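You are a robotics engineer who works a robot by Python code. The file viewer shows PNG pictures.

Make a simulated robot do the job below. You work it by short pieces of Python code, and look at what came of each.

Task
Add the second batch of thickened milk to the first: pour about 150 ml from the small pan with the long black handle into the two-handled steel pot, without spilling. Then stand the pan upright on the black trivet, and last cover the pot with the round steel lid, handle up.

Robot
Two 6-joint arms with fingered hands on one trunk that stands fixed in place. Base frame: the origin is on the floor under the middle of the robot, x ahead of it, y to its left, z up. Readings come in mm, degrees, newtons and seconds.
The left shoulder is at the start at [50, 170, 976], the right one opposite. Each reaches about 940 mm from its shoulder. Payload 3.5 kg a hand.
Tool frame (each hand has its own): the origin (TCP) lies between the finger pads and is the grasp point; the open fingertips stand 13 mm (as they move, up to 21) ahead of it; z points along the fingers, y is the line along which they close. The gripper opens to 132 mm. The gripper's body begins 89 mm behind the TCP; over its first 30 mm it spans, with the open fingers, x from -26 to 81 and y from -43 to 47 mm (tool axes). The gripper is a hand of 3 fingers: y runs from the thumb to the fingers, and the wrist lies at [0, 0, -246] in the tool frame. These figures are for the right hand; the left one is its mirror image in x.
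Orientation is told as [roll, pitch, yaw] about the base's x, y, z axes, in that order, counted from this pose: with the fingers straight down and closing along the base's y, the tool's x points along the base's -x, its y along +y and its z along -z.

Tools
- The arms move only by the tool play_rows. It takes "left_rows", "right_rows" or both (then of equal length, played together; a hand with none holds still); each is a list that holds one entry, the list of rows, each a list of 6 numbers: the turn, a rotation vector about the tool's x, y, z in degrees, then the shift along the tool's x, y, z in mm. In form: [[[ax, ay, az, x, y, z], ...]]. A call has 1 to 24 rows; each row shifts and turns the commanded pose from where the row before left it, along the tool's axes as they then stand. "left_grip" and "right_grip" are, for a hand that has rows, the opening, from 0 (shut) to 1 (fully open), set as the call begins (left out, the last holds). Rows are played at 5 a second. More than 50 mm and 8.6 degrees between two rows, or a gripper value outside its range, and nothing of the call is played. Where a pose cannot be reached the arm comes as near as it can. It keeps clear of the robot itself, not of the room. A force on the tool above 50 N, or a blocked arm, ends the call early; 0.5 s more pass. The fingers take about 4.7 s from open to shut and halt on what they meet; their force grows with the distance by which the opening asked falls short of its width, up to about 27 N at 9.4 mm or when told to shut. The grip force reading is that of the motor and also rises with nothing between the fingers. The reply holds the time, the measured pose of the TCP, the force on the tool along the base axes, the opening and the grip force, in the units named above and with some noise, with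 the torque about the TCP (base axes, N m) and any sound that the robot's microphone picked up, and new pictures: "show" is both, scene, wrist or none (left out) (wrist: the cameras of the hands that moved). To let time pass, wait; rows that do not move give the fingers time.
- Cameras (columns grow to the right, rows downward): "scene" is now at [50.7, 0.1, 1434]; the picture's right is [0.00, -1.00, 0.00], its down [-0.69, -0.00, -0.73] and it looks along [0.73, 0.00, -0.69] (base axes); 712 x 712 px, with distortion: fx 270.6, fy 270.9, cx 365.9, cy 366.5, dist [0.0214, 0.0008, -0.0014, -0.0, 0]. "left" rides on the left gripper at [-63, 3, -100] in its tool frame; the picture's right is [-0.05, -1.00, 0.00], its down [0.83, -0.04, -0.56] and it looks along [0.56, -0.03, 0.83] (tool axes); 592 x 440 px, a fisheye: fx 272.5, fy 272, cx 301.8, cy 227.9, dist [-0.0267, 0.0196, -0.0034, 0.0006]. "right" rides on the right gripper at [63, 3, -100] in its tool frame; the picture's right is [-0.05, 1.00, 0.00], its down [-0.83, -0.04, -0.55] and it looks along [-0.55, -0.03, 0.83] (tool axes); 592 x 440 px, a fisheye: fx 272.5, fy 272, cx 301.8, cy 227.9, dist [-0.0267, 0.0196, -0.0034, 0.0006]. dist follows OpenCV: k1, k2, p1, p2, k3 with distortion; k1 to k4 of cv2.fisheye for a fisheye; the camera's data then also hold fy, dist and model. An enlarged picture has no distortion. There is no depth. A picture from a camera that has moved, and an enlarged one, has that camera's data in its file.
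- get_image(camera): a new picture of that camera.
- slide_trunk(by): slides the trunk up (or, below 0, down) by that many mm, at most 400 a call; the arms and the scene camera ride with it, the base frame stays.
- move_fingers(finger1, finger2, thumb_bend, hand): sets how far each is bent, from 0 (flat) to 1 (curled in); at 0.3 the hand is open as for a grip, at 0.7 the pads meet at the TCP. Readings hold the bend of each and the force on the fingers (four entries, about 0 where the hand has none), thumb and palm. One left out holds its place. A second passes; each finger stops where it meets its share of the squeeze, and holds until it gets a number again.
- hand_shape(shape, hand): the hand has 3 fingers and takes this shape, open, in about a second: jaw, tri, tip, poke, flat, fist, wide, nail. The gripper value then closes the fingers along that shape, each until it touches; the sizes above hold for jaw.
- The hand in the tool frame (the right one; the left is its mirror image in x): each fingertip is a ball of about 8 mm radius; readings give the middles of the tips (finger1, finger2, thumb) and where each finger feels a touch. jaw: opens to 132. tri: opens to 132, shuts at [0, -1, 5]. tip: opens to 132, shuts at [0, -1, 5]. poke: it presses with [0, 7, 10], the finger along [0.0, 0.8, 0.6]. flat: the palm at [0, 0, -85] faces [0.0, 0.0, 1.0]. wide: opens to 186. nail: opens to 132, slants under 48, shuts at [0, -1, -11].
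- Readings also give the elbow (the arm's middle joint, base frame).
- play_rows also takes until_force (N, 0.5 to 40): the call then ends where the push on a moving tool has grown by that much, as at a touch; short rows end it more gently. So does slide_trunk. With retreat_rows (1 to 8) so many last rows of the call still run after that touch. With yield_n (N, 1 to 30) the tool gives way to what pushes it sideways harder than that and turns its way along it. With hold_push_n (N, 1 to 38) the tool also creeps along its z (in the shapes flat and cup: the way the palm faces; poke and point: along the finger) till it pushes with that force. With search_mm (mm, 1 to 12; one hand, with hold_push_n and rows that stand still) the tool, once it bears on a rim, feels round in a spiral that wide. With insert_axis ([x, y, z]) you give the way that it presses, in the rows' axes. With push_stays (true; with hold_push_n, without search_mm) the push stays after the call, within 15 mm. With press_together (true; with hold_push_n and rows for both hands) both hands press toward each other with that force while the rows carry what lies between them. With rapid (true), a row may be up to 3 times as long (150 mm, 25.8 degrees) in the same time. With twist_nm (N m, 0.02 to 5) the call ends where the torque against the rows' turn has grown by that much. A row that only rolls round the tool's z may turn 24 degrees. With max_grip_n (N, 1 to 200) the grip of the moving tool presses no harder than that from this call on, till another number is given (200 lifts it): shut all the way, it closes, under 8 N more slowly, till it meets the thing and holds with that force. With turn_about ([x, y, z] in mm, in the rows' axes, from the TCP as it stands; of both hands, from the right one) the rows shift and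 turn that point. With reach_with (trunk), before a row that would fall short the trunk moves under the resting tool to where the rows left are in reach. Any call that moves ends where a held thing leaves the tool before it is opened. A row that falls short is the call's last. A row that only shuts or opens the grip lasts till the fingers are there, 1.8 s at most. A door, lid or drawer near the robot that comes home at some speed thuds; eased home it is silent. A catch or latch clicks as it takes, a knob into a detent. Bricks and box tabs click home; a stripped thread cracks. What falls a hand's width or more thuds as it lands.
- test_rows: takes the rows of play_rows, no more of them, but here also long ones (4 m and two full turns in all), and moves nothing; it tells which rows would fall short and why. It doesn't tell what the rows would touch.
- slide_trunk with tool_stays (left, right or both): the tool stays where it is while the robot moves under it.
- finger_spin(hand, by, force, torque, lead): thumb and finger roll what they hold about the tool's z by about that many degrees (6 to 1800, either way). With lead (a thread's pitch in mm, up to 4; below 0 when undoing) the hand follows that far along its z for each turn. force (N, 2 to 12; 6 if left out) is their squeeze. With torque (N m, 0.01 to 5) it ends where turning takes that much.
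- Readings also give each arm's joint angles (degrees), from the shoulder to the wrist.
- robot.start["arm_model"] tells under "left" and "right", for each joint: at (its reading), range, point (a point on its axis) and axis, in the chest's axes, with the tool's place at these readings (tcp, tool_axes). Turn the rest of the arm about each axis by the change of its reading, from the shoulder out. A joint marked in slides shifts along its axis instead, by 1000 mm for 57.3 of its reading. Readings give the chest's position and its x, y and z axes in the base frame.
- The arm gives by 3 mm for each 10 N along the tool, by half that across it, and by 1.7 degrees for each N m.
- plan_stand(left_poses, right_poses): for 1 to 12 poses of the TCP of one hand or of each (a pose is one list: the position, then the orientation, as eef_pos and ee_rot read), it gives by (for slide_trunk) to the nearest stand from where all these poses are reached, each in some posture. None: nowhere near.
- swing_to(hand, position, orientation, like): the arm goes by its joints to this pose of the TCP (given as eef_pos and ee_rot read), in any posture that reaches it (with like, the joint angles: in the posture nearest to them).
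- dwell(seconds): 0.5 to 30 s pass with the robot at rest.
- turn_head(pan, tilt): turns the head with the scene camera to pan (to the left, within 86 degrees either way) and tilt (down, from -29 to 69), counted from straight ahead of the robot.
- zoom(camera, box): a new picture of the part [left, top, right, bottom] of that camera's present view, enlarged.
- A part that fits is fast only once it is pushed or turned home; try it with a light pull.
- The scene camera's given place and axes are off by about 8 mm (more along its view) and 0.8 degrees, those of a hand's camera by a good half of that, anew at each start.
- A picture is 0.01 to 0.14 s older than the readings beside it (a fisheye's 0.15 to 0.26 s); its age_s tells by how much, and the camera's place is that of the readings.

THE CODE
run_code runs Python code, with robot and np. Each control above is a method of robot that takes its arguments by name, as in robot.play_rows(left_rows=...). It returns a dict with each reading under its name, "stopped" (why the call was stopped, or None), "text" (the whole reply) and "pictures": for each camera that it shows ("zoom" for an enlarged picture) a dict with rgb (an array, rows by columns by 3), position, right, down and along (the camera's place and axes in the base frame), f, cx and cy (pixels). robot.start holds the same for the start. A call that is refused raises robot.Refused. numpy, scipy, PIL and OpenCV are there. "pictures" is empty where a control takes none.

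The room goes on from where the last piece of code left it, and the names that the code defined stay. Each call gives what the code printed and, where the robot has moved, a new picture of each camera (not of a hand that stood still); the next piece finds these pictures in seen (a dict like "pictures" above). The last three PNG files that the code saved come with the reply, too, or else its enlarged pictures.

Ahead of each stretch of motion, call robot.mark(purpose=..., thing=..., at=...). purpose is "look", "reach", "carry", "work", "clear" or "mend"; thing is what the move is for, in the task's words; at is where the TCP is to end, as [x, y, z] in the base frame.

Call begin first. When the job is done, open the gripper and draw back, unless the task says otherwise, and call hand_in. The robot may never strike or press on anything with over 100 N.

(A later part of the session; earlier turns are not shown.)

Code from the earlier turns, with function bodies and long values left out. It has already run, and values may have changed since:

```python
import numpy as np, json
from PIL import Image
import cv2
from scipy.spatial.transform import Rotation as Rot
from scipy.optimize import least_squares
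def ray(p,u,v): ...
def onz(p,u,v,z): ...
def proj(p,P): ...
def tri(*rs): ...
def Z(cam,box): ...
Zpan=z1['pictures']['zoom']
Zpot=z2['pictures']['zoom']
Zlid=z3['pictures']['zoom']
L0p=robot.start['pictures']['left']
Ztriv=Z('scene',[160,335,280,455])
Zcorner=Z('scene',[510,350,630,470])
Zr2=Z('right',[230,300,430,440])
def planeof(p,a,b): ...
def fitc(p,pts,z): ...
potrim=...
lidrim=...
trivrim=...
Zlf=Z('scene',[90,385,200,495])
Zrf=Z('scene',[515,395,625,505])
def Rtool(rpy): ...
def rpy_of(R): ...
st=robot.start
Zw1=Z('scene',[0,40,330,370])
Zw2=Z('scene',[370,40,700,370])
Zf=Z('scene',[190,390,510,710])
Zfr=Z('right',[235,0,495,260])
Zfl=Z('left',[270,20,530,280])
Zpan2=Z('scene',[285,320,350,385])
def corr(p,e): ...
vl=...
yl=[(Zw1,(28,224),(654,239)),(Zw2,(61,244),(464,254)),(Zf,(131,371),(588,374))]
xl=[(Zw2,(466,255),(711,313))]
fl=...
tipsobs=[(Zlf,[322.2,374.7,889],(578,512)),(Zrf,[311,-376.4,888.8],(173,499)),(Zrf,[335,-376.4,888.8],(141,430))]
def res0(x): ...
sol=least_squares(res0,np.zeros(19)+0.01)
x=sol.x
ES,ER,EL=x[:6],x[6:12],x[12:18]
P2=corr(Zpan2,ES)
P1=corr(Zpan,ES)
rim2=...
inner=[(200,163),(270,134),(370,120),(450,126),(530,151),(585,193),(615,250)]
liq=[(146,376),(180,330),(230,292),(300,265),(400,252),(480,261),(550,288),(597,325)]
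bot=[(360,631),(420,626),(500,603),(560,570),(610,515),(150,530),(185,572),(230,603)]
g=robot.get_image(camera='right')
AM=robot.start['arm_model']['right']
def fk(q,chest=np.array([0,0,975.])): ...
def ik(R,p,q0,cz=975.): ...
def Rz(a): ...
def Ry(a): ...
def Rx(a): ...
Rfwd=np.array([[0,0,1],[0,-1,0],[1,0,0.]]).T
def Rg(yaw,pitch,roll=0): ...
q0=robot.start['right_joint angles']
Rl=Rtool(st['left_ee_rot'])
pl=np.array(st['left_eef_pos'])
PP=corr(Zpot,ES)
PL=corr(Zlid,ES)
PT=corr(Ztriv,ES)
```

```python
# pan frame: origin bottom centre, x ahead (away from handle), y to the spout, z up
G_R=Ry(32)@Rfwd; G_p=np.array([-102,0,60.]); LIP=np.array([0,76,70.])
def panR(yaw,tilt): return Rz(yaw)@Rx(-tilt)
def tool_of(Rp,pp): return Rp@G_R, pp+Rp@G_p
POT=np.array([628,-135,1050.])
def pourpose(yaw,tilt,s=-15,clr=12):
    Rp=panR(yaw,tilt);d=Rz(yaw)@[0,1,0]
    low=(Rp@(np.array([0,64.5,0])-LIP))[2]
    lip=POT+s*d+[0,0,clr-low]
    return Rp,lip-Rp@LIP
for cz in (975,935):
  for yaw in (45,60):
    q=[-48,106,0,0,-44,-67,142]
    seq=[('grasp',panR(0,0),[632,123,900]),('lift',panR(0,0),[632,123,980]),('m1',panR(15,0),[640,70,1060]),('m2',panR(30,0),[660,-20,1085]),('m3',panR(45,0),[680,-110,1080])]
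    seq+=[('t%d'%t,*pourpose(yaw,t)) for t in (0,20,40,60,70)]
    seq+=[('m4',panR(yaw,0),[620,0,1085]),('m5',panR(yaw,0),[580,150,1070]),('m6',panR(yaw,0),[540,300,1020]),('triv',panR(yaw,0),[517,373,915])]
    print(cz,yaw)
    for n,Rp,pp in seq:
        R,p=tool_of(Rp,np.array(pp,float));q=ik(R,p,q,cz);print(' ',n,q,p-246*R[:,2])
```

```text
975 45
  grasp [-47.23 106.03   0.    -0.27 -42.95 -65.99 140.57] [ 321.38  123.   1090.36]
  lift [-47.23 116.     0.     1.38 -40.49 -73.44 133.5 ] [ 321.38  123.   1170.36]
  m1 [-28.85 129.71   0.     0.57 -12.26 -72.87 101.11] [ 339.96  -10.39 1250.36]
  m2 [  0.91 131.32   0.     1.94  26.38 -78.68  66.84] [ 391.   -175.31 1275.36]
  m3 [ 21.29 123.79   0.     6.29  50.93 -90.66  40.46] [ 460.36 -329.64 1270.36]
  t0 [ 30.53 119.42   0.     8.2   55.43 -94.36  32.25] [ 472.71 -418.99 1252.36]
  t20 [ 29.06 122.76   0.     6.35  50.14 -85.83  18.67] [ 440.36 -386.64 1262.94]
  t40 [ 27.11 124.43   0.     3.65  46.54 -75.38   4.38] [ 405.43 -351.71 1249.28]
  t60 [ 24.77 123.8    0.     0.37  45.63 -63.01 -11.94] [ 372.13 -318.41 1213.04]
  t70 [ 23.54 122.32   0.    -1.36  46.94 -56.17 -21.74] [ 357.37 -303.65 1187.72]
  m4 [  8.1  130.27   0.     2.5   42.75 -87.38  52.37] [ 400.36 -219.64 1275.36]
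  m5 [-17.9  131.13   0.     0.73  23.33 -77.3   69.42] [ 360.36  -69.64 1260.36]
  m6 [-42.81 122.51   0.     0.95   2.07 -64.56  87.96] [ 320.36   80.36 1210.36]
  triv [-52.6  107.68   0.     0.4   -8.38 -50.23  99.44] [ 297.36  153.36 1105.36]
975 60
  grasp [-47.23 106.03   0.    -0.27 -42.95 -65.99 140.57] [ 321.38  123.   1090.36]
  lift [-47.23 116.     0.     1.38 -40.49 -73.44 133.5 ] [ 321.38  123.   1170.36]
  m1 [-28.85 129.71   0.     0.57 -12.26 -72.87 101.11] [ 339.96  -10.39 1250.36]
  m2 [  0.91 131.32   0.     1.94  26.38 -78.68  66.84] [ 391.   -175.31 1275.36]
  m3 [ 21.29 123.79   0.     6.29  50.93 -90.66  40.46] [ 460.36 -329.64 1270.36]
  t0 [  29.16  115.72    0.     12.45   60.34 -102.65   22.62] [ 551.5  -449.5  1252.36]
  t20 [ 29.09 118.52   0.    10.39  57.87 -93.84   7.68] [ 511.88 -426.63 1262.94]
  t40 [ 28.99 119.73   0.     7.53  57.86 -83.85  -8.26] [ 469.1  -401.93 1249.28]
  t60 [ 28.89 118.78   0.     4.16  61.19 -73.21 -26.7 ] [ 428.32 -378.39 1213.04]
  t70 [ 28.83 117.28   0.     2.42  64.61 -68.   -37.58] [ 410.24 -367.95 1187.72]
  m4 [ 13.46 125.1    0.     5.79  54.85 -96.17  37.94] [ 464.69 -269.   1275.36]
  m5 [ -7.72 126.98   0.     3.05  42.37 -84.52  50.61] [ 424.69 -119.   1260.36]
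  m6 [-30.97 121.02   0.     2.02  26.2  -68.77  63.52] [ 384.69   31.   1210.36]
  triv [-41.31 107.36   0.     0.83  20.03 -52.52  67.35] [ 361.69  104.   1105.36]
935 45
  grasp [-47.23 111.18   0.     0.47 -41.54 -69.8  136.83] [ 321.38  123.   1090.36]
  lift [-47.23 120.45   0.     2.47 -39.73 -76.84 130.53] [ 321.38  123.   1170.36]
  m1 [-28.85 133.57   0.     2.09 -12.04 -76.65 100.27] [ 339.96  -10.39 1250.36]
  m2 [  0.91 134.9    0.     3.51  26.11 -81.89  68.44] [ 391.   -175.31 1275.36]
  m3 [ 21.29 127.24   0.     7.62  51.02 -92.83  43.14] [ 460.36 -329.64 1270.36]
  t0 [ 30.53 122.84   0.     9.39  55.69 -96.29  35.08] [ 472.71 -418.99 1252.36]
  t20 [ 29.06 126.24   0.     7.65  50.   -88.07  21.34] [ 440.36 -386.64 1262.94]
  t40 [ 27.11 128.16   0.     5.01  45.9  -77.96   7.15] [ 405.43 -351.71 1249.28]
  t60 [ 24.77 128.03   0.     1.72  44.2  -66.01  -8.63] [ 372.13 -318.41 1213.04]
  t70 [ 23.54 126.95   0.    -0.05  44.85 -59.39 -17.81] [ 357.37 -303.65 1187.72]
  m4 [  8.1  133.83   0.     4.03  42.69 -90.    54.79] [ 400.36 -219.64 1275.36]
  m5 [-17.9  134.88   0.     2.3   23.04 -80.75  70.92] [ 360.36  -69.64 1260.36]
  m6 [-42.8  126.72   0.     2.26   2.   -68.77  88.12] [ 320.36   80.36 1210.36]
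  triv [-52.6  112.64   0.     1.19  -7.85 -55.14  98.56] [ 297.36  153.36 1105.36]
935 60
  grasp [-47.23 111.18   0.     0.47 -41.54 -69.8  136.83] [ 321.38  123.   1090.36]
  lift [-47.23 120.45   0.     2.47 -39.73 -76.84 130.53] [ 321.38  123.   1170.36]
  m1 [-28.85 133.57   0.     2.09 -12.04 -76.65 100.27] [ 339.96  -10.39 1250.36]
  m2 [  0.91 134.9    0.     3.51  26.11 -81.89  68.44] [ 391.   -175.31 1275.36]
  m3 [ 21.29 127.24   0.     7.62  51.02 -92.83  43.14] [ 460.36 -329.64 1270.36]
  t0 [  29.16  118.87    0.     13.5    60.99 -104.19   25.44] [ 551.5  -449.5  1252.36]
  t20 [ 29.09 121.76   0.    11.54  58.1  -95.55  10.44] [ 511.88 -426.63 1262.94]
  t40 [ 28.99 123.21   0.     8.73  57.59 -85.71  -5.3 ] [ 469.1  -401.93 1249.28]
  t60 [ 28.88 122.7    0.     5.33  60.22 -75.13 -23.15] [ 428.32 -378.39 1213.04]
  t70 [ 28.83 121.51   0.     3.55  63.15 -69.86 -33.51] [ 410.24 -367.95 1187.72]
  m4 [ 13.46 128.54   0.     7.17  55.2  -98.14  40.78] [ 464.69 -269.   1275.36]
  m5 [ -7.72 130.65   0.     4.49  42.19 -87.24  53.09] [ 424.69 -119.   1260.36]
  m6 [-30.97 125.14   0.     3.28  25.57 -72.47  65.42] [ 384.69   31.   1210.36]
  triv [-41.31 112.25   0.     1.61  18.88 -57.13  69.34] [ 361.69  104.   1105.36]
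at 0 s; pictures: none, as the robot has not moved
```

```python
from scipy.interpolate import PchipInterpolator
from scipy.spatial.transform import Slerp
CMD=[Rtool([0,0,0]),np.array([322.4,-450.2,894.2])]
def rows_of(poses,cur=None):
    R,p=cur or CMD;out=[]
    for R1,p1 in poses:
        out.append([*np.degrees(Rot.from_matrix(R.T@R1).as_rotvec()),*(R.T@(p1-p))]);R,p=R1,p1
    return [[float(v) for v in r] for r in out]
LOG=[]
def brief(r):
    LOG.append(r)
    print('stopped',r['stopped'],'t',r.get('time'))
    for k in ['right_eef_pos','right_ee_rot','right_contact_force','right_wrist_torque','right_grip_width','right_grip_force','right_finger forces','right_fingertips','right_joint angles','chest position']: print(' ',k,r.get(k))
    for k in r:
        if k not in robot.start: print(' *',k,r[k])
def meas(r): return Rtool(r['right_ee_rot']),np.array(r['right_eef_pos'],float)
def play(poses,**kw):
    r=robot.play_rows(right_rows=[rows_of(poses)],**kw)
    if r['stopped']: CMD[:]=meas(r)
    else: CMD[:]=poses[-1]
    brief(r);print('  cmd',CMD[1],rpy_of(CMD[0]));return r
def resample(fn,amax=8.0,dmax=45.,N=400,ease=2):
    ts=np.linspace(0,1,N);ps=[fn(t) for t in ts]
    c=[0]+[max(np.degrees(Rot.from_matrix(a[0].T@b[0]).magnitude())/amax,np.linalg.norm(a[1]-b[1])/dmax,1e-9) for a,b in zip(ps,ps[1:])]
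    c=np.cumsum(c);n=int(np.ceil(c[-1]))
    while True:
        w=np.array([min(1,(i+1)/(ease+1),(n-i)/(ease+1)) for i in range(n)])
        if w.sum()>=c[-1]: break
        n+=1
    return [fn(t) for t in np.interp(np.cumsum(w)/w.sum()*c[-1],c,ts)]
Rpre,ppre=Rg(-1,36),np.array([515,125,1050.])
qe=ik(Rpre,ppre,[-47,116,0,1,-40,-73,133]);print(qe)
qs=ik(*CMD,q0);print(qs)
via=np.array([qs,[33,127,0,.5,0,-113,-95],[0,135,0,.6,0,-113,-5],[-28,130,0,.9,-12,-102,72],qe])
sp=PchipInterpolator([0,.2,.5,.76,1],via)
path=resample(lambda t:fk(sp(t),np.array([.5,0,975])),amax=8.4,dmax=48,ease=1)
print(len(path))
for R,p in path:
    pts=np.array([[sx*20,sy*80,13] for sx in(-1,1) for sy in(-1,1)])@R.T+p
    print(p,rpy_of(R),'tipx',pts[:,0].max().round(),'z',pts[:,2].min().round(),'pot',(np.linalg.norm(pts[:,:2]-POT[:2],axis=1).min()-90).round())
print(robot.test_rows(right_rows=[rows_of(path[:24])])['text'])
```

```text
[-48.33 118.71   0.     2.05 -38.58 -79.64 132.54]
[  45.82  112.85    0.      0.23   -0.02 -112.86 -135.83]
25
[ 331.41 -446.44  910.84] [-1.55 -1.77 -3.31] tipx 356.0 z 895.0 pot 268.0
[ 349.1  -434.69  941.88] [ -3.48  -5.71 -10.06] tipx 384.0 z 922.0 pot 242.0
[ 365.89 -418.07  968.48] [ -3.68  -9.69 -17.14] tipx 411.0 z 947.0 pot 215.0
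[ 381.5  -397.66  988.93] [ -2.2  -13.   -24.74] tipx 436.0 z 969.0 pot 188.0
[ 396.   -374.31 1003.06] [  0.6  -15.14 -32.81] tipx 458.0 z 984.0 pot 160.0
[ 409.49 -347.83 1015.06] [  4.24 -16.32 -41.07] tipx 478.0 z 991.0 pot 133.0
[ 421.25 -319.12 1025.52] [  8.35 -16.37 -49.37] tipx 495.0 z 996.0 pot 106.0
[ 430.87 -288.92 1034.43] [ 12.49 -15.2  -57.52] tipx 509.0 z 1000.0 pot 78.0
[ 438.18 -257.84 1041.74] [ 16.25 -12.87 -65.35] tipx 519.0 z 1003.0 pot 54.0
[ 443.17 -226.38 1047.29] [ 19.25  -9.53 -72.77] tipx 525.0 z 1006.0 pot 34.0
[ 445.94 -195.02 1050.83] [ 21.23  -5.47 -79.82] tipx 527.0 z 1008.0 pot 21.0
[ 446.82 -164.29 1051.97] [ 22.01  -1.02 -86.67] tipx 527.0 z 1010.0 pot 14.0
[ 448.14 -136.09 1051.52] [ 22.13   3.07 -93.72] tipx 528.0 z 1008.0 pot 11.0
[ 450.71 -110.41 1050.3 ] [  22.04    6.75 -101.01] tipx 532.0 z 1006.0 pot 10.0
[ 454.1   -86.36 1048.63] [  21.83   10.25 -108.41] tipx 534.0 z 1004.0 pot 12.0
[ 457.94  -63.3  1046.78] [  21.47   13.74 -115.85] tipx 536.0 z 1002.0 pot 15.0
[ 461.86  -40.79 1044.96] [  20.87   17.37 -123.3 ] tipx 536.0 z 1000.0 pot 21.0
[ 465.48  -18.53 1043.36] [  19.88   21.19 -130.78] tipx 534.0 z 999.0 pot 30.0
[ 468.72    3.52 1042.1 ] [  18.32   25.18 -138.37] tipx 531.0 z 1000.0 pot 40.0
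[ 474.04   24.58 1041.15] [  16.61   29.39 -145.97] tipx 529.0 z 1001.0 pot 50.0
[ 481.62   45.13 1040.85] [  14.7   34.  -153.5] tipx 529.0 z 1002.0 pot 61.0
[ 490.81   65.98 1041.58] [  12.24   39.16 -160.97] tipx 529.0 z 1006.0 pot 72.0
[ 500.8    87.97 1043.71] [   8.75   44.86 -168.54] tipx 531.0 z 1012.0 pot 86.0
[ 510.57  111.98 1047.49] [   3.54   50.93 -176.59] tipx 534.0 z 1021.0 pot 102.0
[ 515.  125. 1050.] [ -0.  54. 179.] tipx 539.0 z 1026.0 pot 112.0
every row is in reach
right fingertips at the last pose, as now bent (base frame): [[522.0, 39.0, 1056.0], [507.0, 38.0, 1038.0], [512.0, 187.0, 1042.0]]
at 0 s; pictures: scene
```

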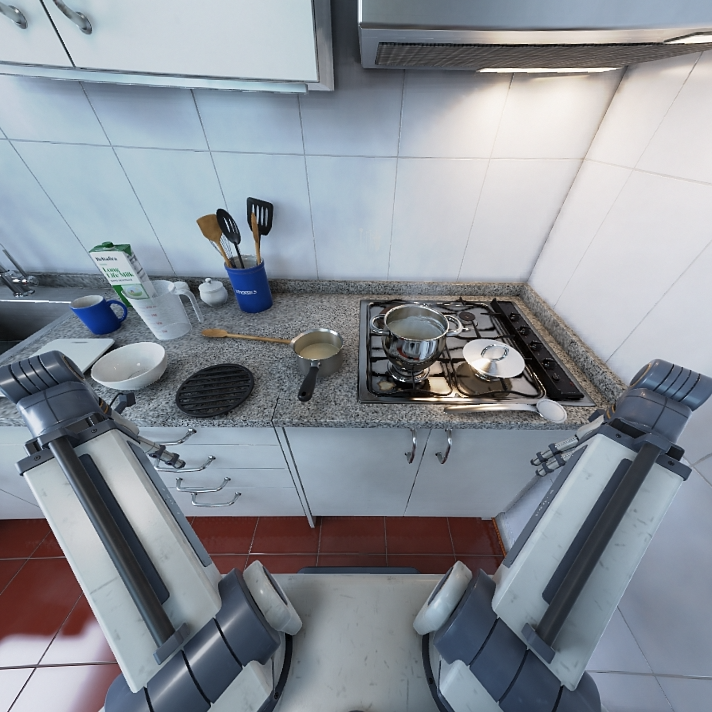

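```python
robot.mark(purpose='reach',thing='small pan with the long black handle',at=[530,125,960])
r1=play(path[:8],right_grip=0.45,show='both')
V1=r1['pictures']['right'];Image.fromarray(V1['rgb']).save('v1.png')
uv=proj(V1,[615,-363,955])[0];print(uv)
V1z=Z('right',[int(max(0,uv[0]-100)),int(max(0,uv[1]-100)),int(min(592,uv[0]+100)),int(min(440,uv[1]+100))])
Image.fromarray(V1z['rgb']).save('v1z.png')
if not r1['stopped'] and r1['right_grip_width']<100:
    r2=play(path[8:],show='both')
```

```text
stopped None t 2.5
  right_eef_pos [431.7, -287.9, 1034.0]
  right_ee_rot [12.1, -15.3, -57.2]
  right_contact_force [0.1, 0.2, -0.3]
  right_wrist_torque [0.02, 0.0, 0.0]
  right_grip_width 59.5
  right_grip_force 0.1
  right_finger forces [0.0, 0.0, 0.0, 0.0, 0.1, 0.0]
  right_fingertips [[12.2, 38.2, 5.7], [-12.7, 38.8, 4.6], [0.0, -39.3, 3.7]]
  right_joint angles [17.2, 132.6, 0.0, 0.6, -0.1, -113.2, -51.7]
  chest position [0.9, 0.8, 975.2]
 * right joints allow a turn about the tool's z of [220.0, -120.0]
  cmd [ 430.87 -288.92 1034.43] [ 12.49 -15.2  -57.52]
[380.65 250.95]
stopped None t 6.4
  right_eef_pos [512.2, 123.4, 1050.2]
  right_ee_rot [0.4, 53.7, 179.3]
  right_contact_force [-0.3, -0.1, -0.5]
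  right_wrist_torque [-0.03, 0.02, 0.01]
  right_grip_width 59.7
  right_grip_force 0.1
  right_finger forces [0.0, 0.0, 0.1, 0.0, 0.0, 0.1]
  right_fingertips [[12.2, 38.2, 5.7], [-12.7, 38.8, 4.6], [0.0, -39.3, 3.7]]
  right_joint angles [-48.3, 119.0, 0.0, 2.0, -38.6, -80.1, 132.3]
  chest position [0.5, 1.4, 974.6]
 * right joints allow a turn about the tool's z of [40.0, -300.0]
  cmd [ 515.  125. 1050.] [ -0.  54. 179.]
at 6 s; pictures: scene, right, v1.png, v1z.png
```

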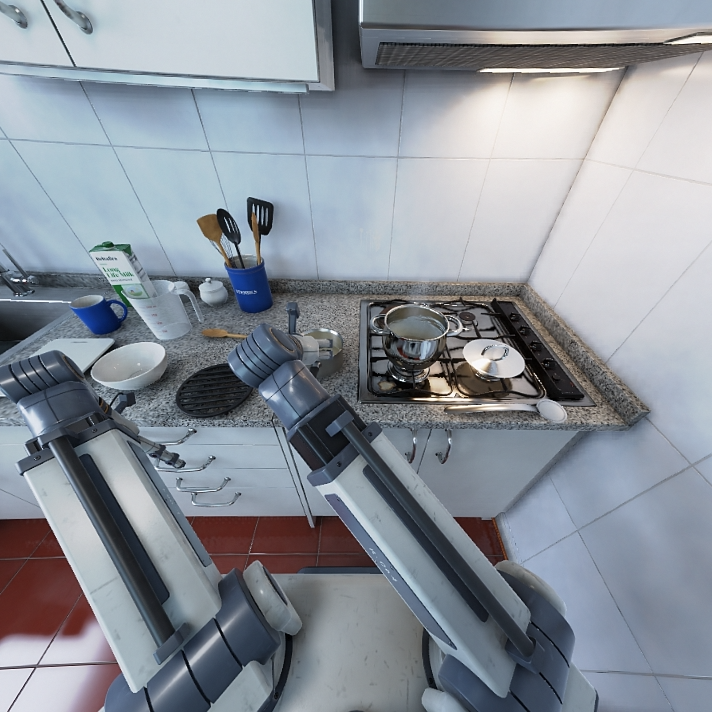

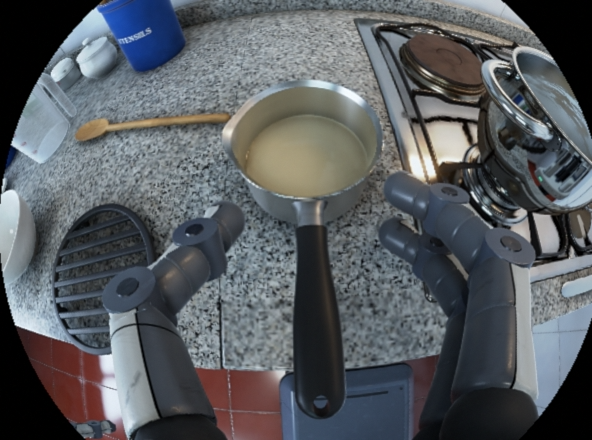

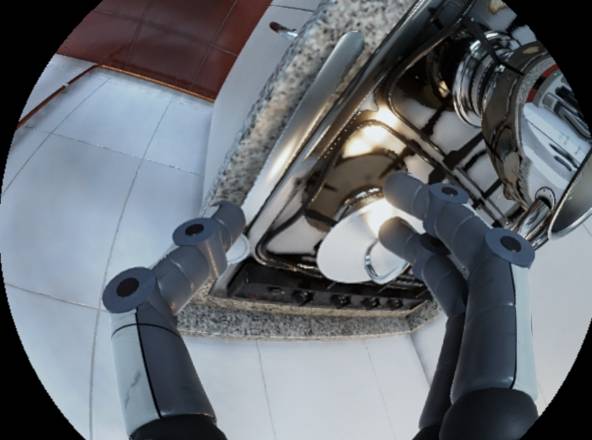

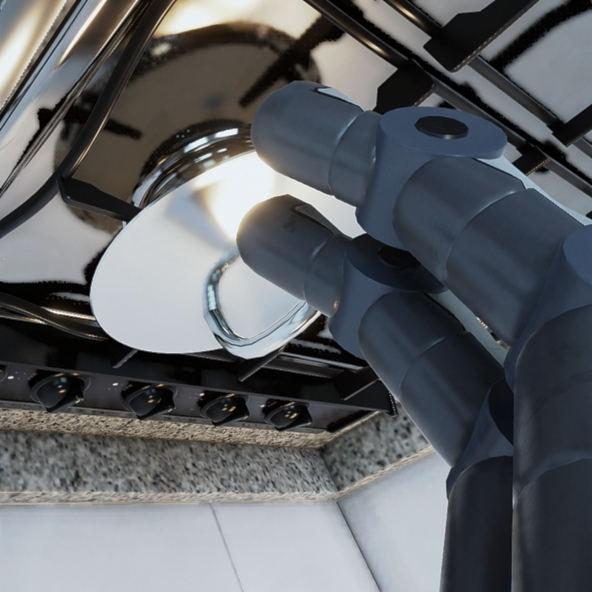

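```python
V2=seen['right'];S2=seen['scene']
V2h=Z('right',[200,190,435,425])
V2p=Z('right',[210,65,395,250])
V2pot=Z('right',[440,40,592,215])
for p in (r2['pictures']['right'],V2,V2h,V2p,V2pot): print(p['position'],p['along'],p['f'],p['cx'],p['cy'])
```

```text
[ 467.9  121.4 1159.1] [ 0.34  0.02 -0.94] 272.5 301.8 227.9
[ 467.9  121.4 1159.1] [ 0.34  0.02 -0.94] 272.5 301.8 227.9
[ 467.9  121.4 1159.1] [ 0.34  0.02 -0.94] 503.8 249.0 80.4
[ 467.9  121.4 1159.1] [ 0.34  0.02 -0.94] 721.0 293.4 526.6
[ 467.9  121.4 1159.1] [ 0.34  0.02 -0.94] 282.9 -14.9 606.6
at 6 s; pictures: 027_zoom.png, 028_zoom.png, 029_zoom.png
```

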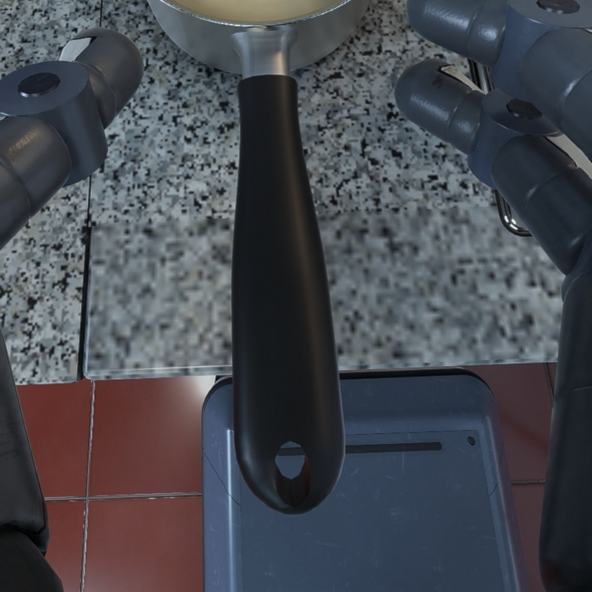

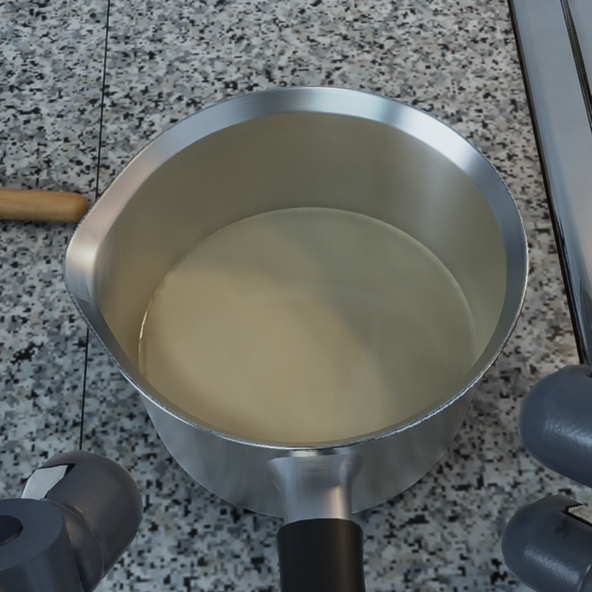

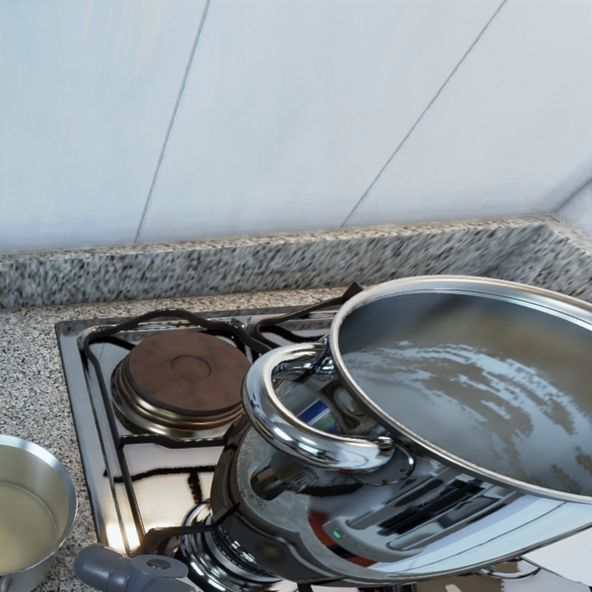

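```python
V2t=Z('right',[35,195,200,360])
S2h=Z('scene',[240,290,350,400])
Lc=robot.get_image(camera='left')['pictures']['left'];Image.fromarray(Lc['rgb']).save('l.png')
Image.fromarray(V2t['rgb']).save('a.png');Image.fromarray(S2h['rgb']).save('b.png')
```

```text
at 6 s; pictures: l.png, a.png, b.png
```

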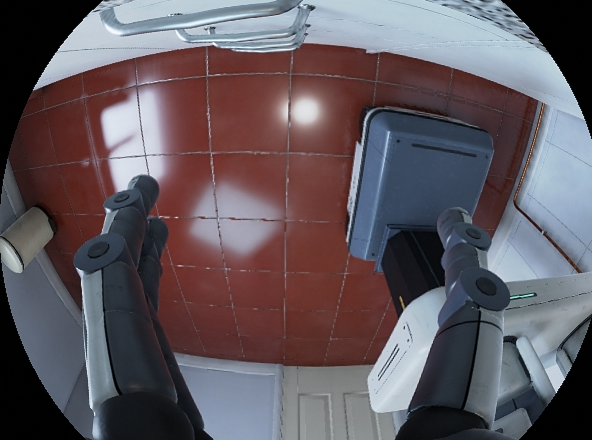

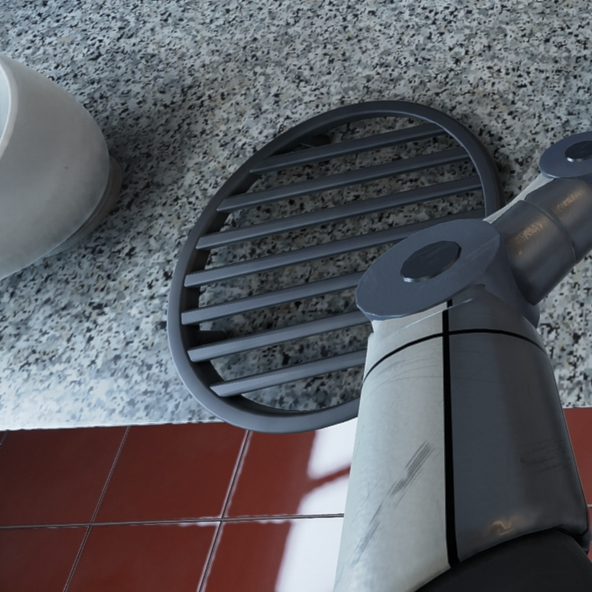

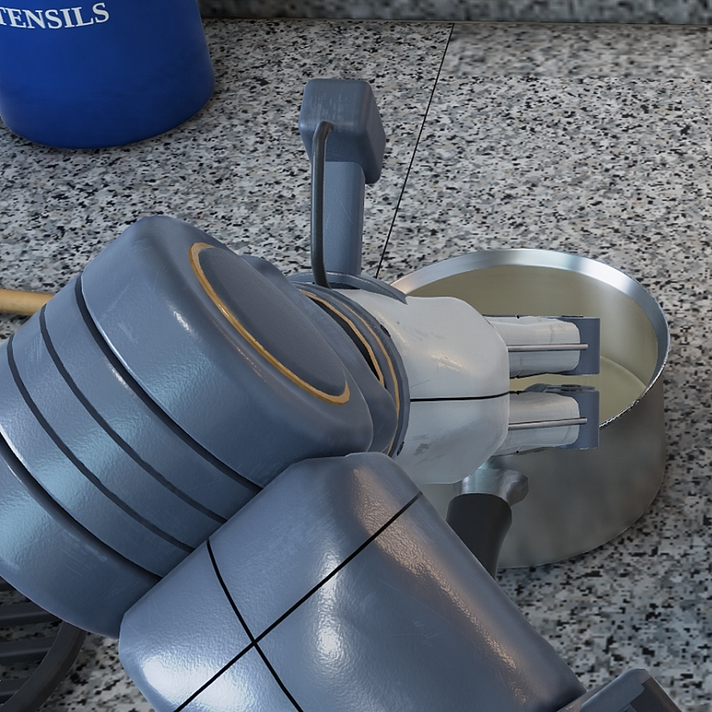

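```python
def fitc3(views,x0):
    def f(x):
        r=[]
        for p,pts in views:
            P=np.array([onz(p,u,v,x[2]) for u,v in pts]);r+=list(np.linalg.norm(P[:,:2]-x[:2],axis=1)-x[3])
        return np.array(r)
    s=least_squares(f,x0);return s.x,np.abs(s.fun).max().round(2)
HP=corr(V2p,ER);HH=corr(V2h,ER);HPot=corr(V2pot,ER);HT=corr(V2t,ER);HL=corr(V1z,ER)
rimH=[(230,98),(310,86),(390,98),(460,134),(510,192),(529,260),(515,325),(470,385),(400,429),(310,449),(230,441),(170,413)]
innerH=[(180,150),(240,121),(310,111),(380,122),(440,153),(487,203),(507,265)]
liqH=[(138,350),(150,298),(185,254),(240,220),(310,207),(380,220),(435,255),(467,302),(476,345)]
botH=[(160,440),(190,474),(230,501),(275,516),(360,511),(400,493),(440,460)]
print('rim',fitc3([(P2,rim2),(HP,rimH)],[632,123,970,70]))
print('inner',fitc3([(P2,inner),(HP,innerH)],[632,123,965,64]))
print('liq',fitc3([(P2,liq),(HP,liqH)],[632,123,920,64]))
print('bot',fitc3([(P2,bot),(HP,botH)],[632,123,900,64]))
for z in (965,970,975): print('rimH',z,fitc(HP,rimH,z))
for z in (915,920,925): print('liqH',z,fitc(HP,liqH,z))
for z in (895,900,905): print('botH',z,fitc(HP,botH,z))
potH=[(328,335),(342,305),(380,284),(440,275),(500,280),(560,293),(340,372),(380,418),(440,459),(510,488),(580,503)]
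print('pot',fitc3([(PP,potrim),(HPot,potH)],[628,-135,1050,82]))
lidH=[(250,151),(200,173),(150,203),(110,242),(90,290),(100,325),(135,347),(180,353),(215,349)]
print('lid',fitc3([(PL,lidrim),(HL,lidH)],[615,-363,945,82]))
trivH=[(167,320),(178,260),(215,195),(270,142),(330,110),(390,100),(450,115),(490,155),(180,375),(215,415),(270,433),(330,425)]
print('triv',fitc3([(PT,trivrim),(HT,trivH)],[517,373,915,91]))
print('hole',tri(ray(P1,260,557),ray(HH,292,459)), tri(ray(P1,260,557),ray(HH,293,487)))
print('root',tri(ray(P2,316,507),ray(HP,320,518)))
print('spout',tri(ray(P2,55,258),ray(HP,64,265)))
print('seam corner',tri(ray(PT,657,506),ray(HH,81,378)),'seam kink',tri(ray(P1,105,587),ray(HH,88,226)))
print('hob corner',tri(ray(PP,33,116),ray(HPot,56,323)))
```

```text
rim (array([626.03, 120.87, 975.27,  69.42]), np.float64(1.82))
inner (array([619.74, 120.91, 975.87,  62.91]), np.float64(0.95))
liq (array([624.02, 120.55, 928.72,  62.95]), np.float64(1.05))
bot (array([624.85, 120.5 , 908.44,  63.73]), np.float64(1.03))
rimH 965 (array([635.46, 119.47,  73.1 ]), np.float64(0.4685284143012609))
rimH 970 (array([631.12, 119.54,  71.2 ]), np.float64(0.45637135272940554))
rimH 975 (array([626.79, 119.62,  69.31]), np.float64(0.4442142904424884))
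liqH 915 (array([634.04, 120.01,  66.62]), np.float64(0.38188475264662713))
liqH 920 (array([630.62, 120.06,  65.25]), np.float64(0.37401726545921576))
liqH 925 (array([627.21, 120.1 ,  63.87]), np.float64(0.36614977851461106))
botH 895 (array([636.11, 119.22,  69.42]), np.float64(0.47712696781110253))
botH 900 (array([632.91, 119.27,  68.1 ]), np.float64(0.46804568643155164))
botH 905 (array([629.72, 119.33,  66.77]), np.float64(0.4589644066318783))
pot (array([ 611.12, -131.81, 1059.58,   79.92]), np.float64(3.86))
lid (array([ 608.33, -357.59,  952.51,   79.51]), np.float64(3.08))
triv (array([509.79, 367.36, 922.08,  90.17]), np.float64(1.76))
hole (array([ 420.23,  120.79, 1002.22]), [0.9853774328444926, 0.9853774328445424]) (array([ 416.09,  120.29, 1006.79]), [0.19570196112850152, 0.19570196112854826])
root (array([537.34, 120.02, 972.35]), [0.6301411076482346, 0.6301411076482522])
spout (array([635.54, 199.94, 964.85]), [0.8648185444606972, 0.8648185444607553])
seam corner (array([423.51, 210.61, 903.53]), [0.35993854521124813, 0.359938545211278]) seam kink (array([489.3 , 212.12, 902.27]), [0.4317077261948679, 0.4317077261949873])
hob corner (array([971.3 ,   9.69, 916.37]), [0.23843465121458057, 0.23843465121464844])
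at 6 s; pictures: none, as the robot has not moved
```

```python
r3=robot.slide_trunk(by=-40);brief(r3);CMD[1]=CMD[1]+[0,0,-40]
V3h=Z('right',[180,175,445,440])
V3p=Z('right',[195,20,405,230])
V3e=Z('right',[260,320,380,440])
print(V3h['position'])
```

```text
stopped None t 7.4
  right_eef_pos [514.7, 122.5, 1009.5]
  right_ee_rot [0.5, 53.7, 179.4]
  right_contact_force [0.0, -0.2, 0.5]
  right_wrist_torque [0.04, 0.0, -0.03]
  right_grip_width 59.7
  right_grip_force 0.0
  right_finger forces [0.0, 0.1, 0.1, 0.1, 0.1, 0.1]
  right_fingertips [[12.2, 38.2, 5.7], [-12.7, 38.8, 4.6], [0.0, -39.3, 3.7]]
  right_joint angles [-48.2, 118.8, 0.0, 1.9, -38.5, -79.9, 132.2]
  chest position [-0.5, 1.1, 935.8]
[ 469.   121.1 1117.8]
at 7 s; pictures: scene, right, left, 034_zoom.png, 035_zoom.png, 036_zoom.png
```

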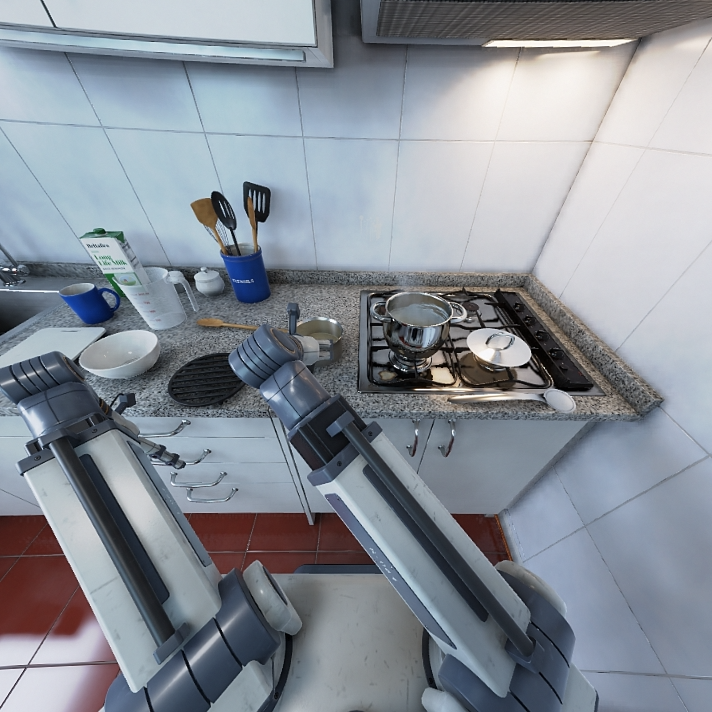

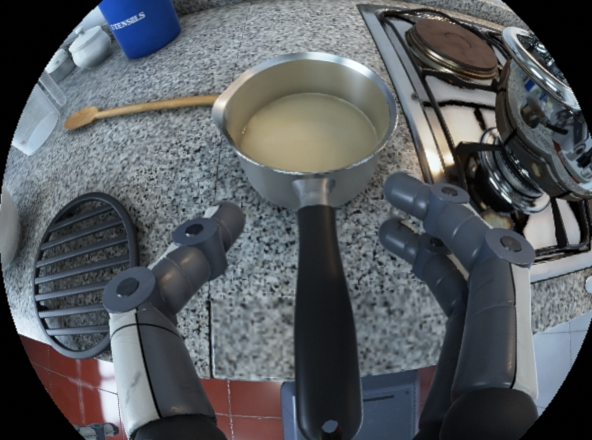

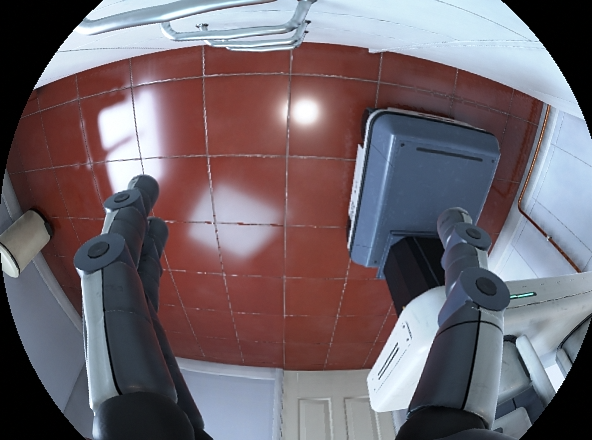

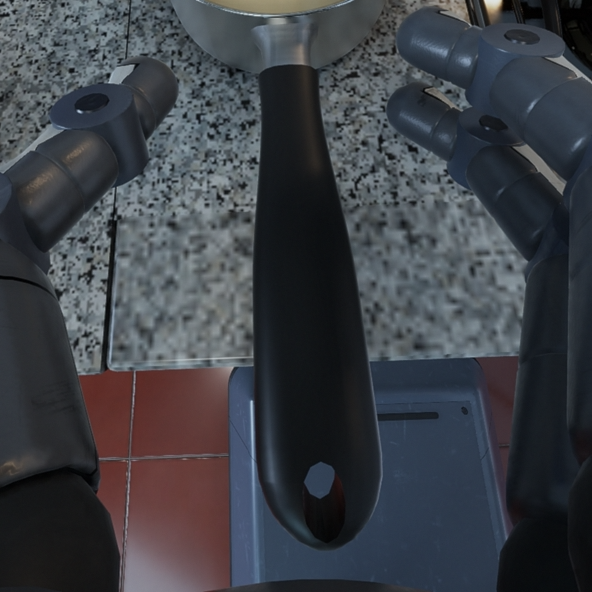

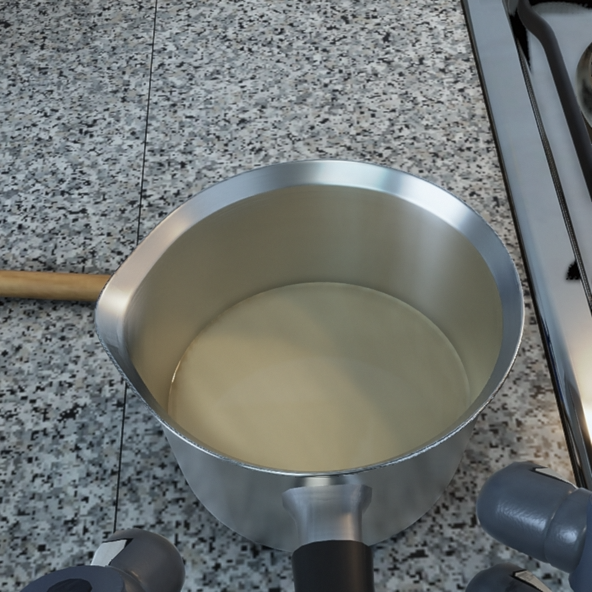

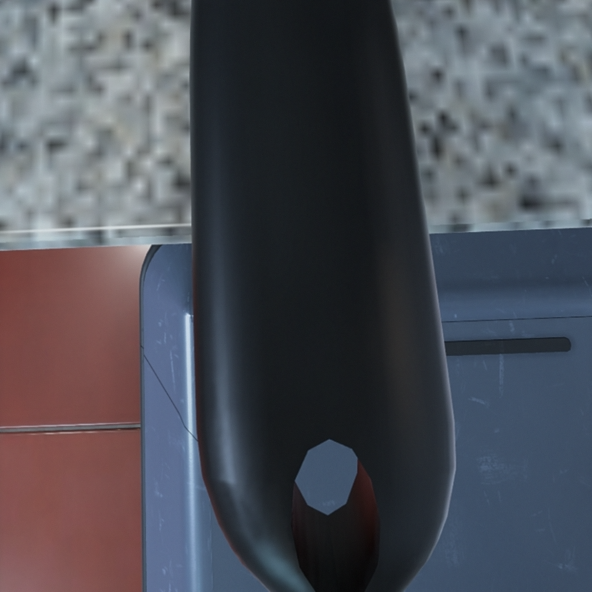

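```python
rim3=[(240,174),(325,159),(400,170),(470,207),(512,258),(524,315),(505,375),(455,428),(390,464),(310,478),(230,464),(180,436)]
inner3=[(200,222),(260,194),(330,184),(400,197),(455,227),(492,272),(502,320)]
liq3=[(168,405),(182,357),(215,318),(265,291),(325,281),(390,295),(435,326),(462,365),(471,400)]
bot3=[(190,486),(220,521),(260,544),(290,552),(380,543),(420,517),(450,484)]
pts={'root':[(Zpan2,0,(316,507)),(V2p,2,(320,518)),(V3p,3,(332,540))],
 'spout':[(Zpan2,0,(55,258)),(V2p,2,(64,268)),(V3p,3,(95,318))],
 'seamc':[(Ztriv,0,(657,506)),(V2h,2,(81,378)),(V3h,3,(105,369))],
 'seamk':[(Zpan,0,(105,587)),(V2h,2,(88,226)),(V3h,3,(113,220))],
 'holeF':[(Zpan,0,(262,543)),(V2h,2,(291,441)),(V3h,3,(320,462))],
 'holeB':[(Zpan,0,(257,571)),(V2h,2,(294,507)),(V3h,3,(327,542))],
 'hob':[(Zpot,0,(33,116)),(V2pot,2,(56,323))]}
circ={'rim':[(Zpan2,0,rim2),(V2p,2,rimH),(V3p,3,rim3)],'inner':[(Zpan2,0,inner),(V2p,2,innerH),(V3p,3,inner3)],'liq':[(Zpan2,0,liq),(V2p,2,liqH),(V3p,3,liq3)],'bot':[(Zpan2,0,bot),(V2p,2,botH),(V3p,3,bot3)]}
oth={'pot':[(Zpot,0,potrim),(V2pot,2,potH)],'lid':[(Zlid,0,lidrim),(V1z,1,lidH)],'triv':[(Ztriv,0,trivrim),(V2t,2,trivH)]}
R3,p3=meas(r3);T3=np.array(r3['right_fingertips'])@R3.T+p3
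print(proj(corr(V3h,ER),T3),proj(V3h,T3))
def E(x,i): return x[:6] if i==0 else x[6:12]+x[19+6*(i-1):25+6*(i-1)]
def res1(x):
    r=list(res0(x[:19]))
    for i in range(3): r+=[*(x[19+6*i:22+6*i]/0.15),*(x[22+6*i:25+6*i]/0.9)]
    for k,v in pts.items(): r+=list(np.array(tri(*[ray(corr(p,E(x,i)),*uv) for p,i,uv in v])[1])/(1.5 if k in('spout','hob') else .5))
    for j,(k,v) in enumerate(circ.items()):
        z,rad=x[39+2*j:41+2*j]
        for p,i,uvs in v:
            c=corr(p,E(x,i));P=np.array([onz(c,*uv,z) for uv in uvs]);r+=list((np.linalg.norm(P[:,:2]-x[37:39],axis=1)-rad)/(.4 if k in('rim','liq') else .9))
    for j,(k,v) in enumerate(oth.items()):
        X=x[47+4*j:51+4*j]
        for p,i,uvs in v:
            c=corr(p,E(x,i));P=np.array([onz(c,*uv,X[2]) for uv in uvs]);r+=list((np.linalg.norm(P[:,:2]-X[:2],axis=1)-X[3])/1.5)
    # floor tile crossing C
    A=onz(corr(Zf,x[:6]),284,372,0)
    for p,i,uv in((V2h,2,(88,497)),(V3h,3,(129,459))): r+=list((onz(corr(p,E(x,i)),*uv,0)-A)[:2]/3)
    return np.array(r)
x0=np.r_[x,np.zeros(18)+.01,627,121,974,70,969,64,925,63,905,64,615,-132,1057,80,610,-358,952,80,510,368,921,90]
s1=least_squares(res1,x0);X=s1.x
print(X[:6],X[6:12],X[19:37].reshape(3,6));print('pan',X[37:39],X[39:47]);print(X[47:].reshape(3,4));print((s1.fun**2).mean())
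sd=np.sqrt(np.diag(np.linalg.inv(s1.jac.T@s1.jac)));print(sd[:12],sd[37:])
for k,v in pts.items(): print(k,tri(*[ray(corr(p,E(X,i)),*uv) for p,i,uv in v]))
print('hole bottom rear',tri(ray(corr(V2h,E(X,2)),291,479),ray(corr(V3h,E(X,3)),319,498)))
print(proj(corr(V3h,X[6:12]),T3))
```

```text
[[412.74  21.61]
 [404.   100.35]
 [137.03  76.49]] [[404.6   24.27]
 [396.77 101.76]
 [132.87  78.73]]
[-0.85  0.19 -0.25 14.39 14.74 20.89] [  2.93   2.96  -0.34 -23.73  -7.09  93.49] [[ 0.44 -0.27 -0.16 -1.63 -2.96  0.01]
 [-0.22 -1.14 -0.12  3.91 -1.71  4.07]
 [ 0.63  0.65 -1.51 -3.42 -1.12  6.66]]
pan [689.39 129.14] [886.35  75.88 882.56  67.57 837.27  66.45 808.37  67.37]
[[ 668.33 -147.47  983.12   92.67]
 [ 690.82 -416.2   835.65   90.08]
 [ 582.36  416.71  800.68  100.53]]
84.42374734226033
[0.06 0.09 0.09 1.5  1.18 1.43 0.1  0.09 0.13 1.02 1.07 1.67] [1.79 0.85 1.84 0.28 1.91 0.57 2.01 0.32 2.09 0.46 1.77 1.02 1.64 0.43 5.56 3.73 5.22 1.03 1.9  1.86 2.33 0.55]
root (array([592.62, 130.62, 881.85]), [3.1127123875391556, 0.579460589705722, 2.5476760291417246])
spout (array([681.64, 209.86, 887.5 ]), [3.6373800252456054, 1.7901433337038364, 4.282793590168746])
seamc (array([476.42, 227.23, 793.83]), [9.008041257778569, 1.4039074560809022, 7.624144080348622])
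seamk (array([545.62, 227.52, 798.54]), [7.6595270645850695, 2.0117039370017, 6.0324064838040865])
holeF (array([475.56, 133.43, 913.7 ]), [2.806217140295885, 1.451499739781365, 2.1569632460580914])
holeB (array([461.85, 133.4 , 912.83]), [2.899737156534363, 1.9063578035748594, 1.927815786951326])
hob (array([1021.81,   10.44,  850.52]), [9.806687032359333, 9.806687032359424])
hole bottom rear (array([456.11, 132.46, 877.17]), [0.4941516574133766, 0.49415165741344663])
[[1294.98 -104.46]
 [ 973.85  213.03]
 [  14.28  135.03]]
at 7 s; pictures: none, as the robot has not moved
```

```python
import inspect
def res2(x):
    r=list(res1(x)[:-4]);A=onz(corr(Zf,x[:6]),131,371,0)
    for p,i,uv in((V2h,2,(88,497)),(V3h,3,(129,459))): r+=list((onz(corr(p,E(x,i)),*uv,0)-A)[:2]/3)
    return np.array(r)
s1=least_squares(res2,x0);X=s1.x
print(X[:6],X[6:12],X[19:37].reshape(3,6));print('pan',X[37:39],X[39:47]);print(X[47:].reshape(3,4));print((s1.fun**2).mean())
sd=np.sqrt(np.diag(np.linalg.inv(s1.jac.T@s1.jac)));print(sd[:12],sd[37:])
for k,v in pts.items(): print(k,tri(*[ray(corr(p,E(X,i)),*uv) for p,i,uv in v]))
print('hole bottom rear',tri(ray(corr(V2h,E(X,2)),291,479),ray(corr(V3h,E(X,3)),319,498)))
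V3f=Z('right',[195,150,445,290])
im=V3f['rgb'].copy();print(im.shape)
c=corr(V3f,X[6:12])
for T in T3:
    d=T-c['position'];L=np.linalg.norm(d);d/=L;a=np.cross(d,[0,0,1]);a/=np.linalg.norm(a);b=np.cross(d,a)
    for t in np.linspace(0,6.28,40): cv2.circle(im,tuple(int(round(v)) for v in proj(c,T+8*(a*np.cos(t)+b*np.sin(t)))[0]),1,(255,0,0),-1)
Image.fromarray(im).resize((im.shape[1]*2,im.shape[0]*2)).save('a.png')
```

```text
[-0.16  1.04 -0.35 -1.64 21.14  0.59] [  3.21   1.85   1.96 -29.26 -15.14  96.4 ] [[-0.49  0.27  0.06  1.9   2.94 -0.15]
 [-0.57 -0.87 -0.41 -0.48 -4.53  5.06]
 [ 0.35 -1.28  0.27 -1.72 -3.24  9.6 ]]
pan [711.45 139.32] [875.17  80.54 870.57  72.42 822.84  70.71 792.89  71.09]
[[ 694.62 -156.63  968.23   96.8 ]
 [ 723.6  -444.83  813.07   99.12]
 [ 602.47  446.06  785.34  108.75]]
27.184642651677674
[0.06 0.1  0.09 1.58 1.2  1.51 0.1  0.09 0.13 1.04 1.12 1.69] [1.85 0.86 1.83 0.29 1.9  0.56 2.   0.33 2.07 0.47 1.81 1.07 1.64 0.43 5.59 3.9  5.21 1.05 2.03 1.85 2.26 0.55]
root (array([608.65, 141.68, 870.65]), [2.5922871767001663, 0.9148768408666258, 1.9138989871864818])
spout (array([717.21, 226.95, 868.53]), [2.9033170476910093, 1.29399683109954, 1.6630807007648916])
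seamc (array([489.43, 251.89, 774.06]), [1.941356422597492, 1.3628339176155824, 1.3259832395281068])
seamk (array([565.18, 251.25, 776.07]), [2.2020361617113973, 1.526840811753683, 0.9288429290943988])
holeF (array([484.66, 146.94, 902.74]), [3.4202476335145944, 1.7780418399575604, 2.0841025200828573])
holeB (array([470.06, 147.33, 901.85]), [3.8786709372356776, 2.37767028070468, 2.13073078672664])
hob (array([1054.11,    8.31,  841.35]), [5.119112471652664, 5.119112471652782])
hole bottom rear (array([461.65, 148.75, 856.68]), [0.28146982235710377, 0.28146982235707013])
(592, 592, 3)
at 7 s; pictures: a.png
```

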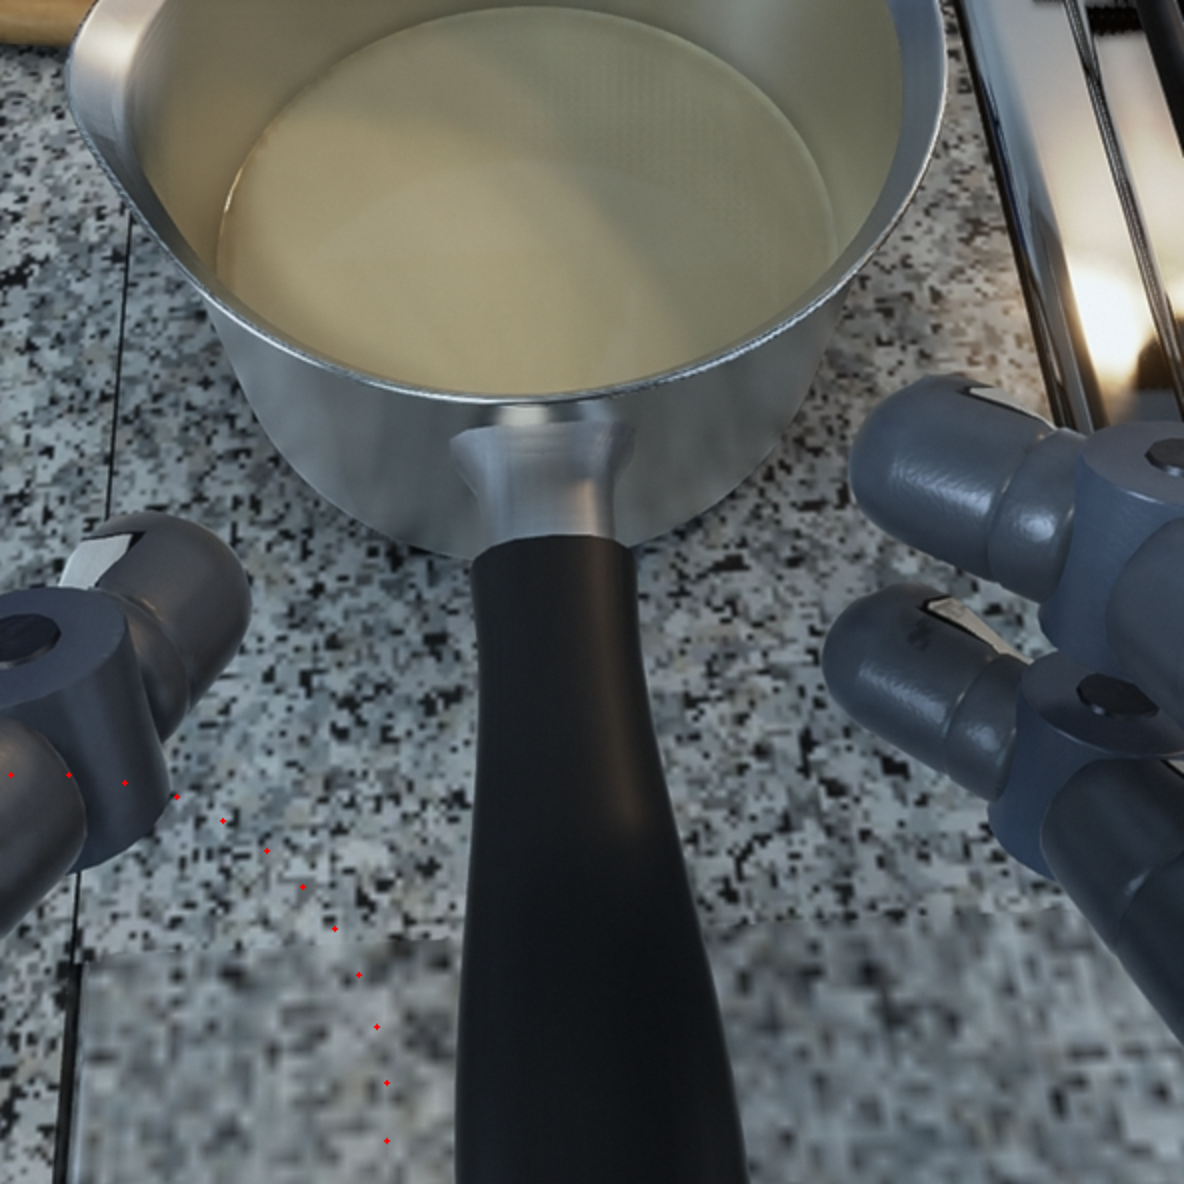

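```python
print(res2(x0).round(0))
print(onz(corr(Zf,ES),131,371,0),onz(corr(Zf,ES),284,372,0),onz(HH,88,497,0),onz(corr(V3h,ER),129,459,0))
```

```text
[   1.    1.   -1.   -0.    1.   -1.   -1.   -1.   -0.   -0.    0.    0.   -0.    0.    1.    1.    0.    0.   -3.    1.    2.    1.   -0.    0.   -1.   -0.
    0.   -0.   -0.    0.   -0.    0.   -0.    0.    0.    0.   -0.   -1.   -1.    0.    1.    0.   -0.   -0.   -0.   -0.   -0.    0.    0.    0.    0.    0.
    0.   -0.    0.    0.    0.    0.    0.    0.    0.    0.    0.    0.    0.    0.    0.    0.    0.    0.    0.    0.    0.    3.    3.    4.    2.    0.
    2.    4.    3.    7.    4.    3.    7.    4.    1.    5.    4.    2.    6.    0.    0.    1.    1.    0.   -1.   -5.   -5.   -6.   -3.   -2.   -1.    0.
    1.   -1.    1.    1.    2.    3.    3.    3.    2.    0.   -1.   -2.   -3.   -5.  -19.  -14.   -9.   -2.    4.    7.    7.    6.    7.    6.    1.   -6.
    2.    2.    1.   -0.   -1.   -2.   -2.   -0.    1.    1.    1.    1.    2.    2.   -9.   -9.   -6.   -3.   -0.    2.    3.    2.    4.    6.    5.    3.
    2.    0.    0.   -1.    1.    0.    2.    3.    4.    5.    5.    5.  -11.  -15.  -15.  -14.   -9.   -3.    1.    6.   11.   -1.   -1.   -2.   -1.   -2.
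    1.   -1.   -1.    0.   -1.   -1.   -0.    1.    1.    2.   -3.   -1.    1.    2.    5.    5.    6.   -0.    1.    2.    3.    2.    1.    1.    1.    0.
   -1.   -1.   -1.   -1.   -1.   -4.   -3.   -2.    1.    3.    4.   -4.   -3.    0.    2.    2.   -0.   -0.   -1.   -1.   -0.   -1.   -1.    1.    2.    2.
    2.    2.    1.    0.   -1.   -2.   -1.   -1.   -1.   -1.   -1.    0.    0.   -1.   -0.   -0.   -0.   -0.   -0.   -0.    1.    1.    0.   -1.   -1.   -0.
    1.    2.    2.    1.    1.    1.    1.    1.    1.    0.    0.    0. -100.    3. -103.    0.]
[364.19 487.83   0.  ] [363.46 184.73   0.  ] [ 64.6  495.62   0.  ] [ 53.65 488.04   0.  ]
at 7 s; pictures: none, as the robot has not moved
```

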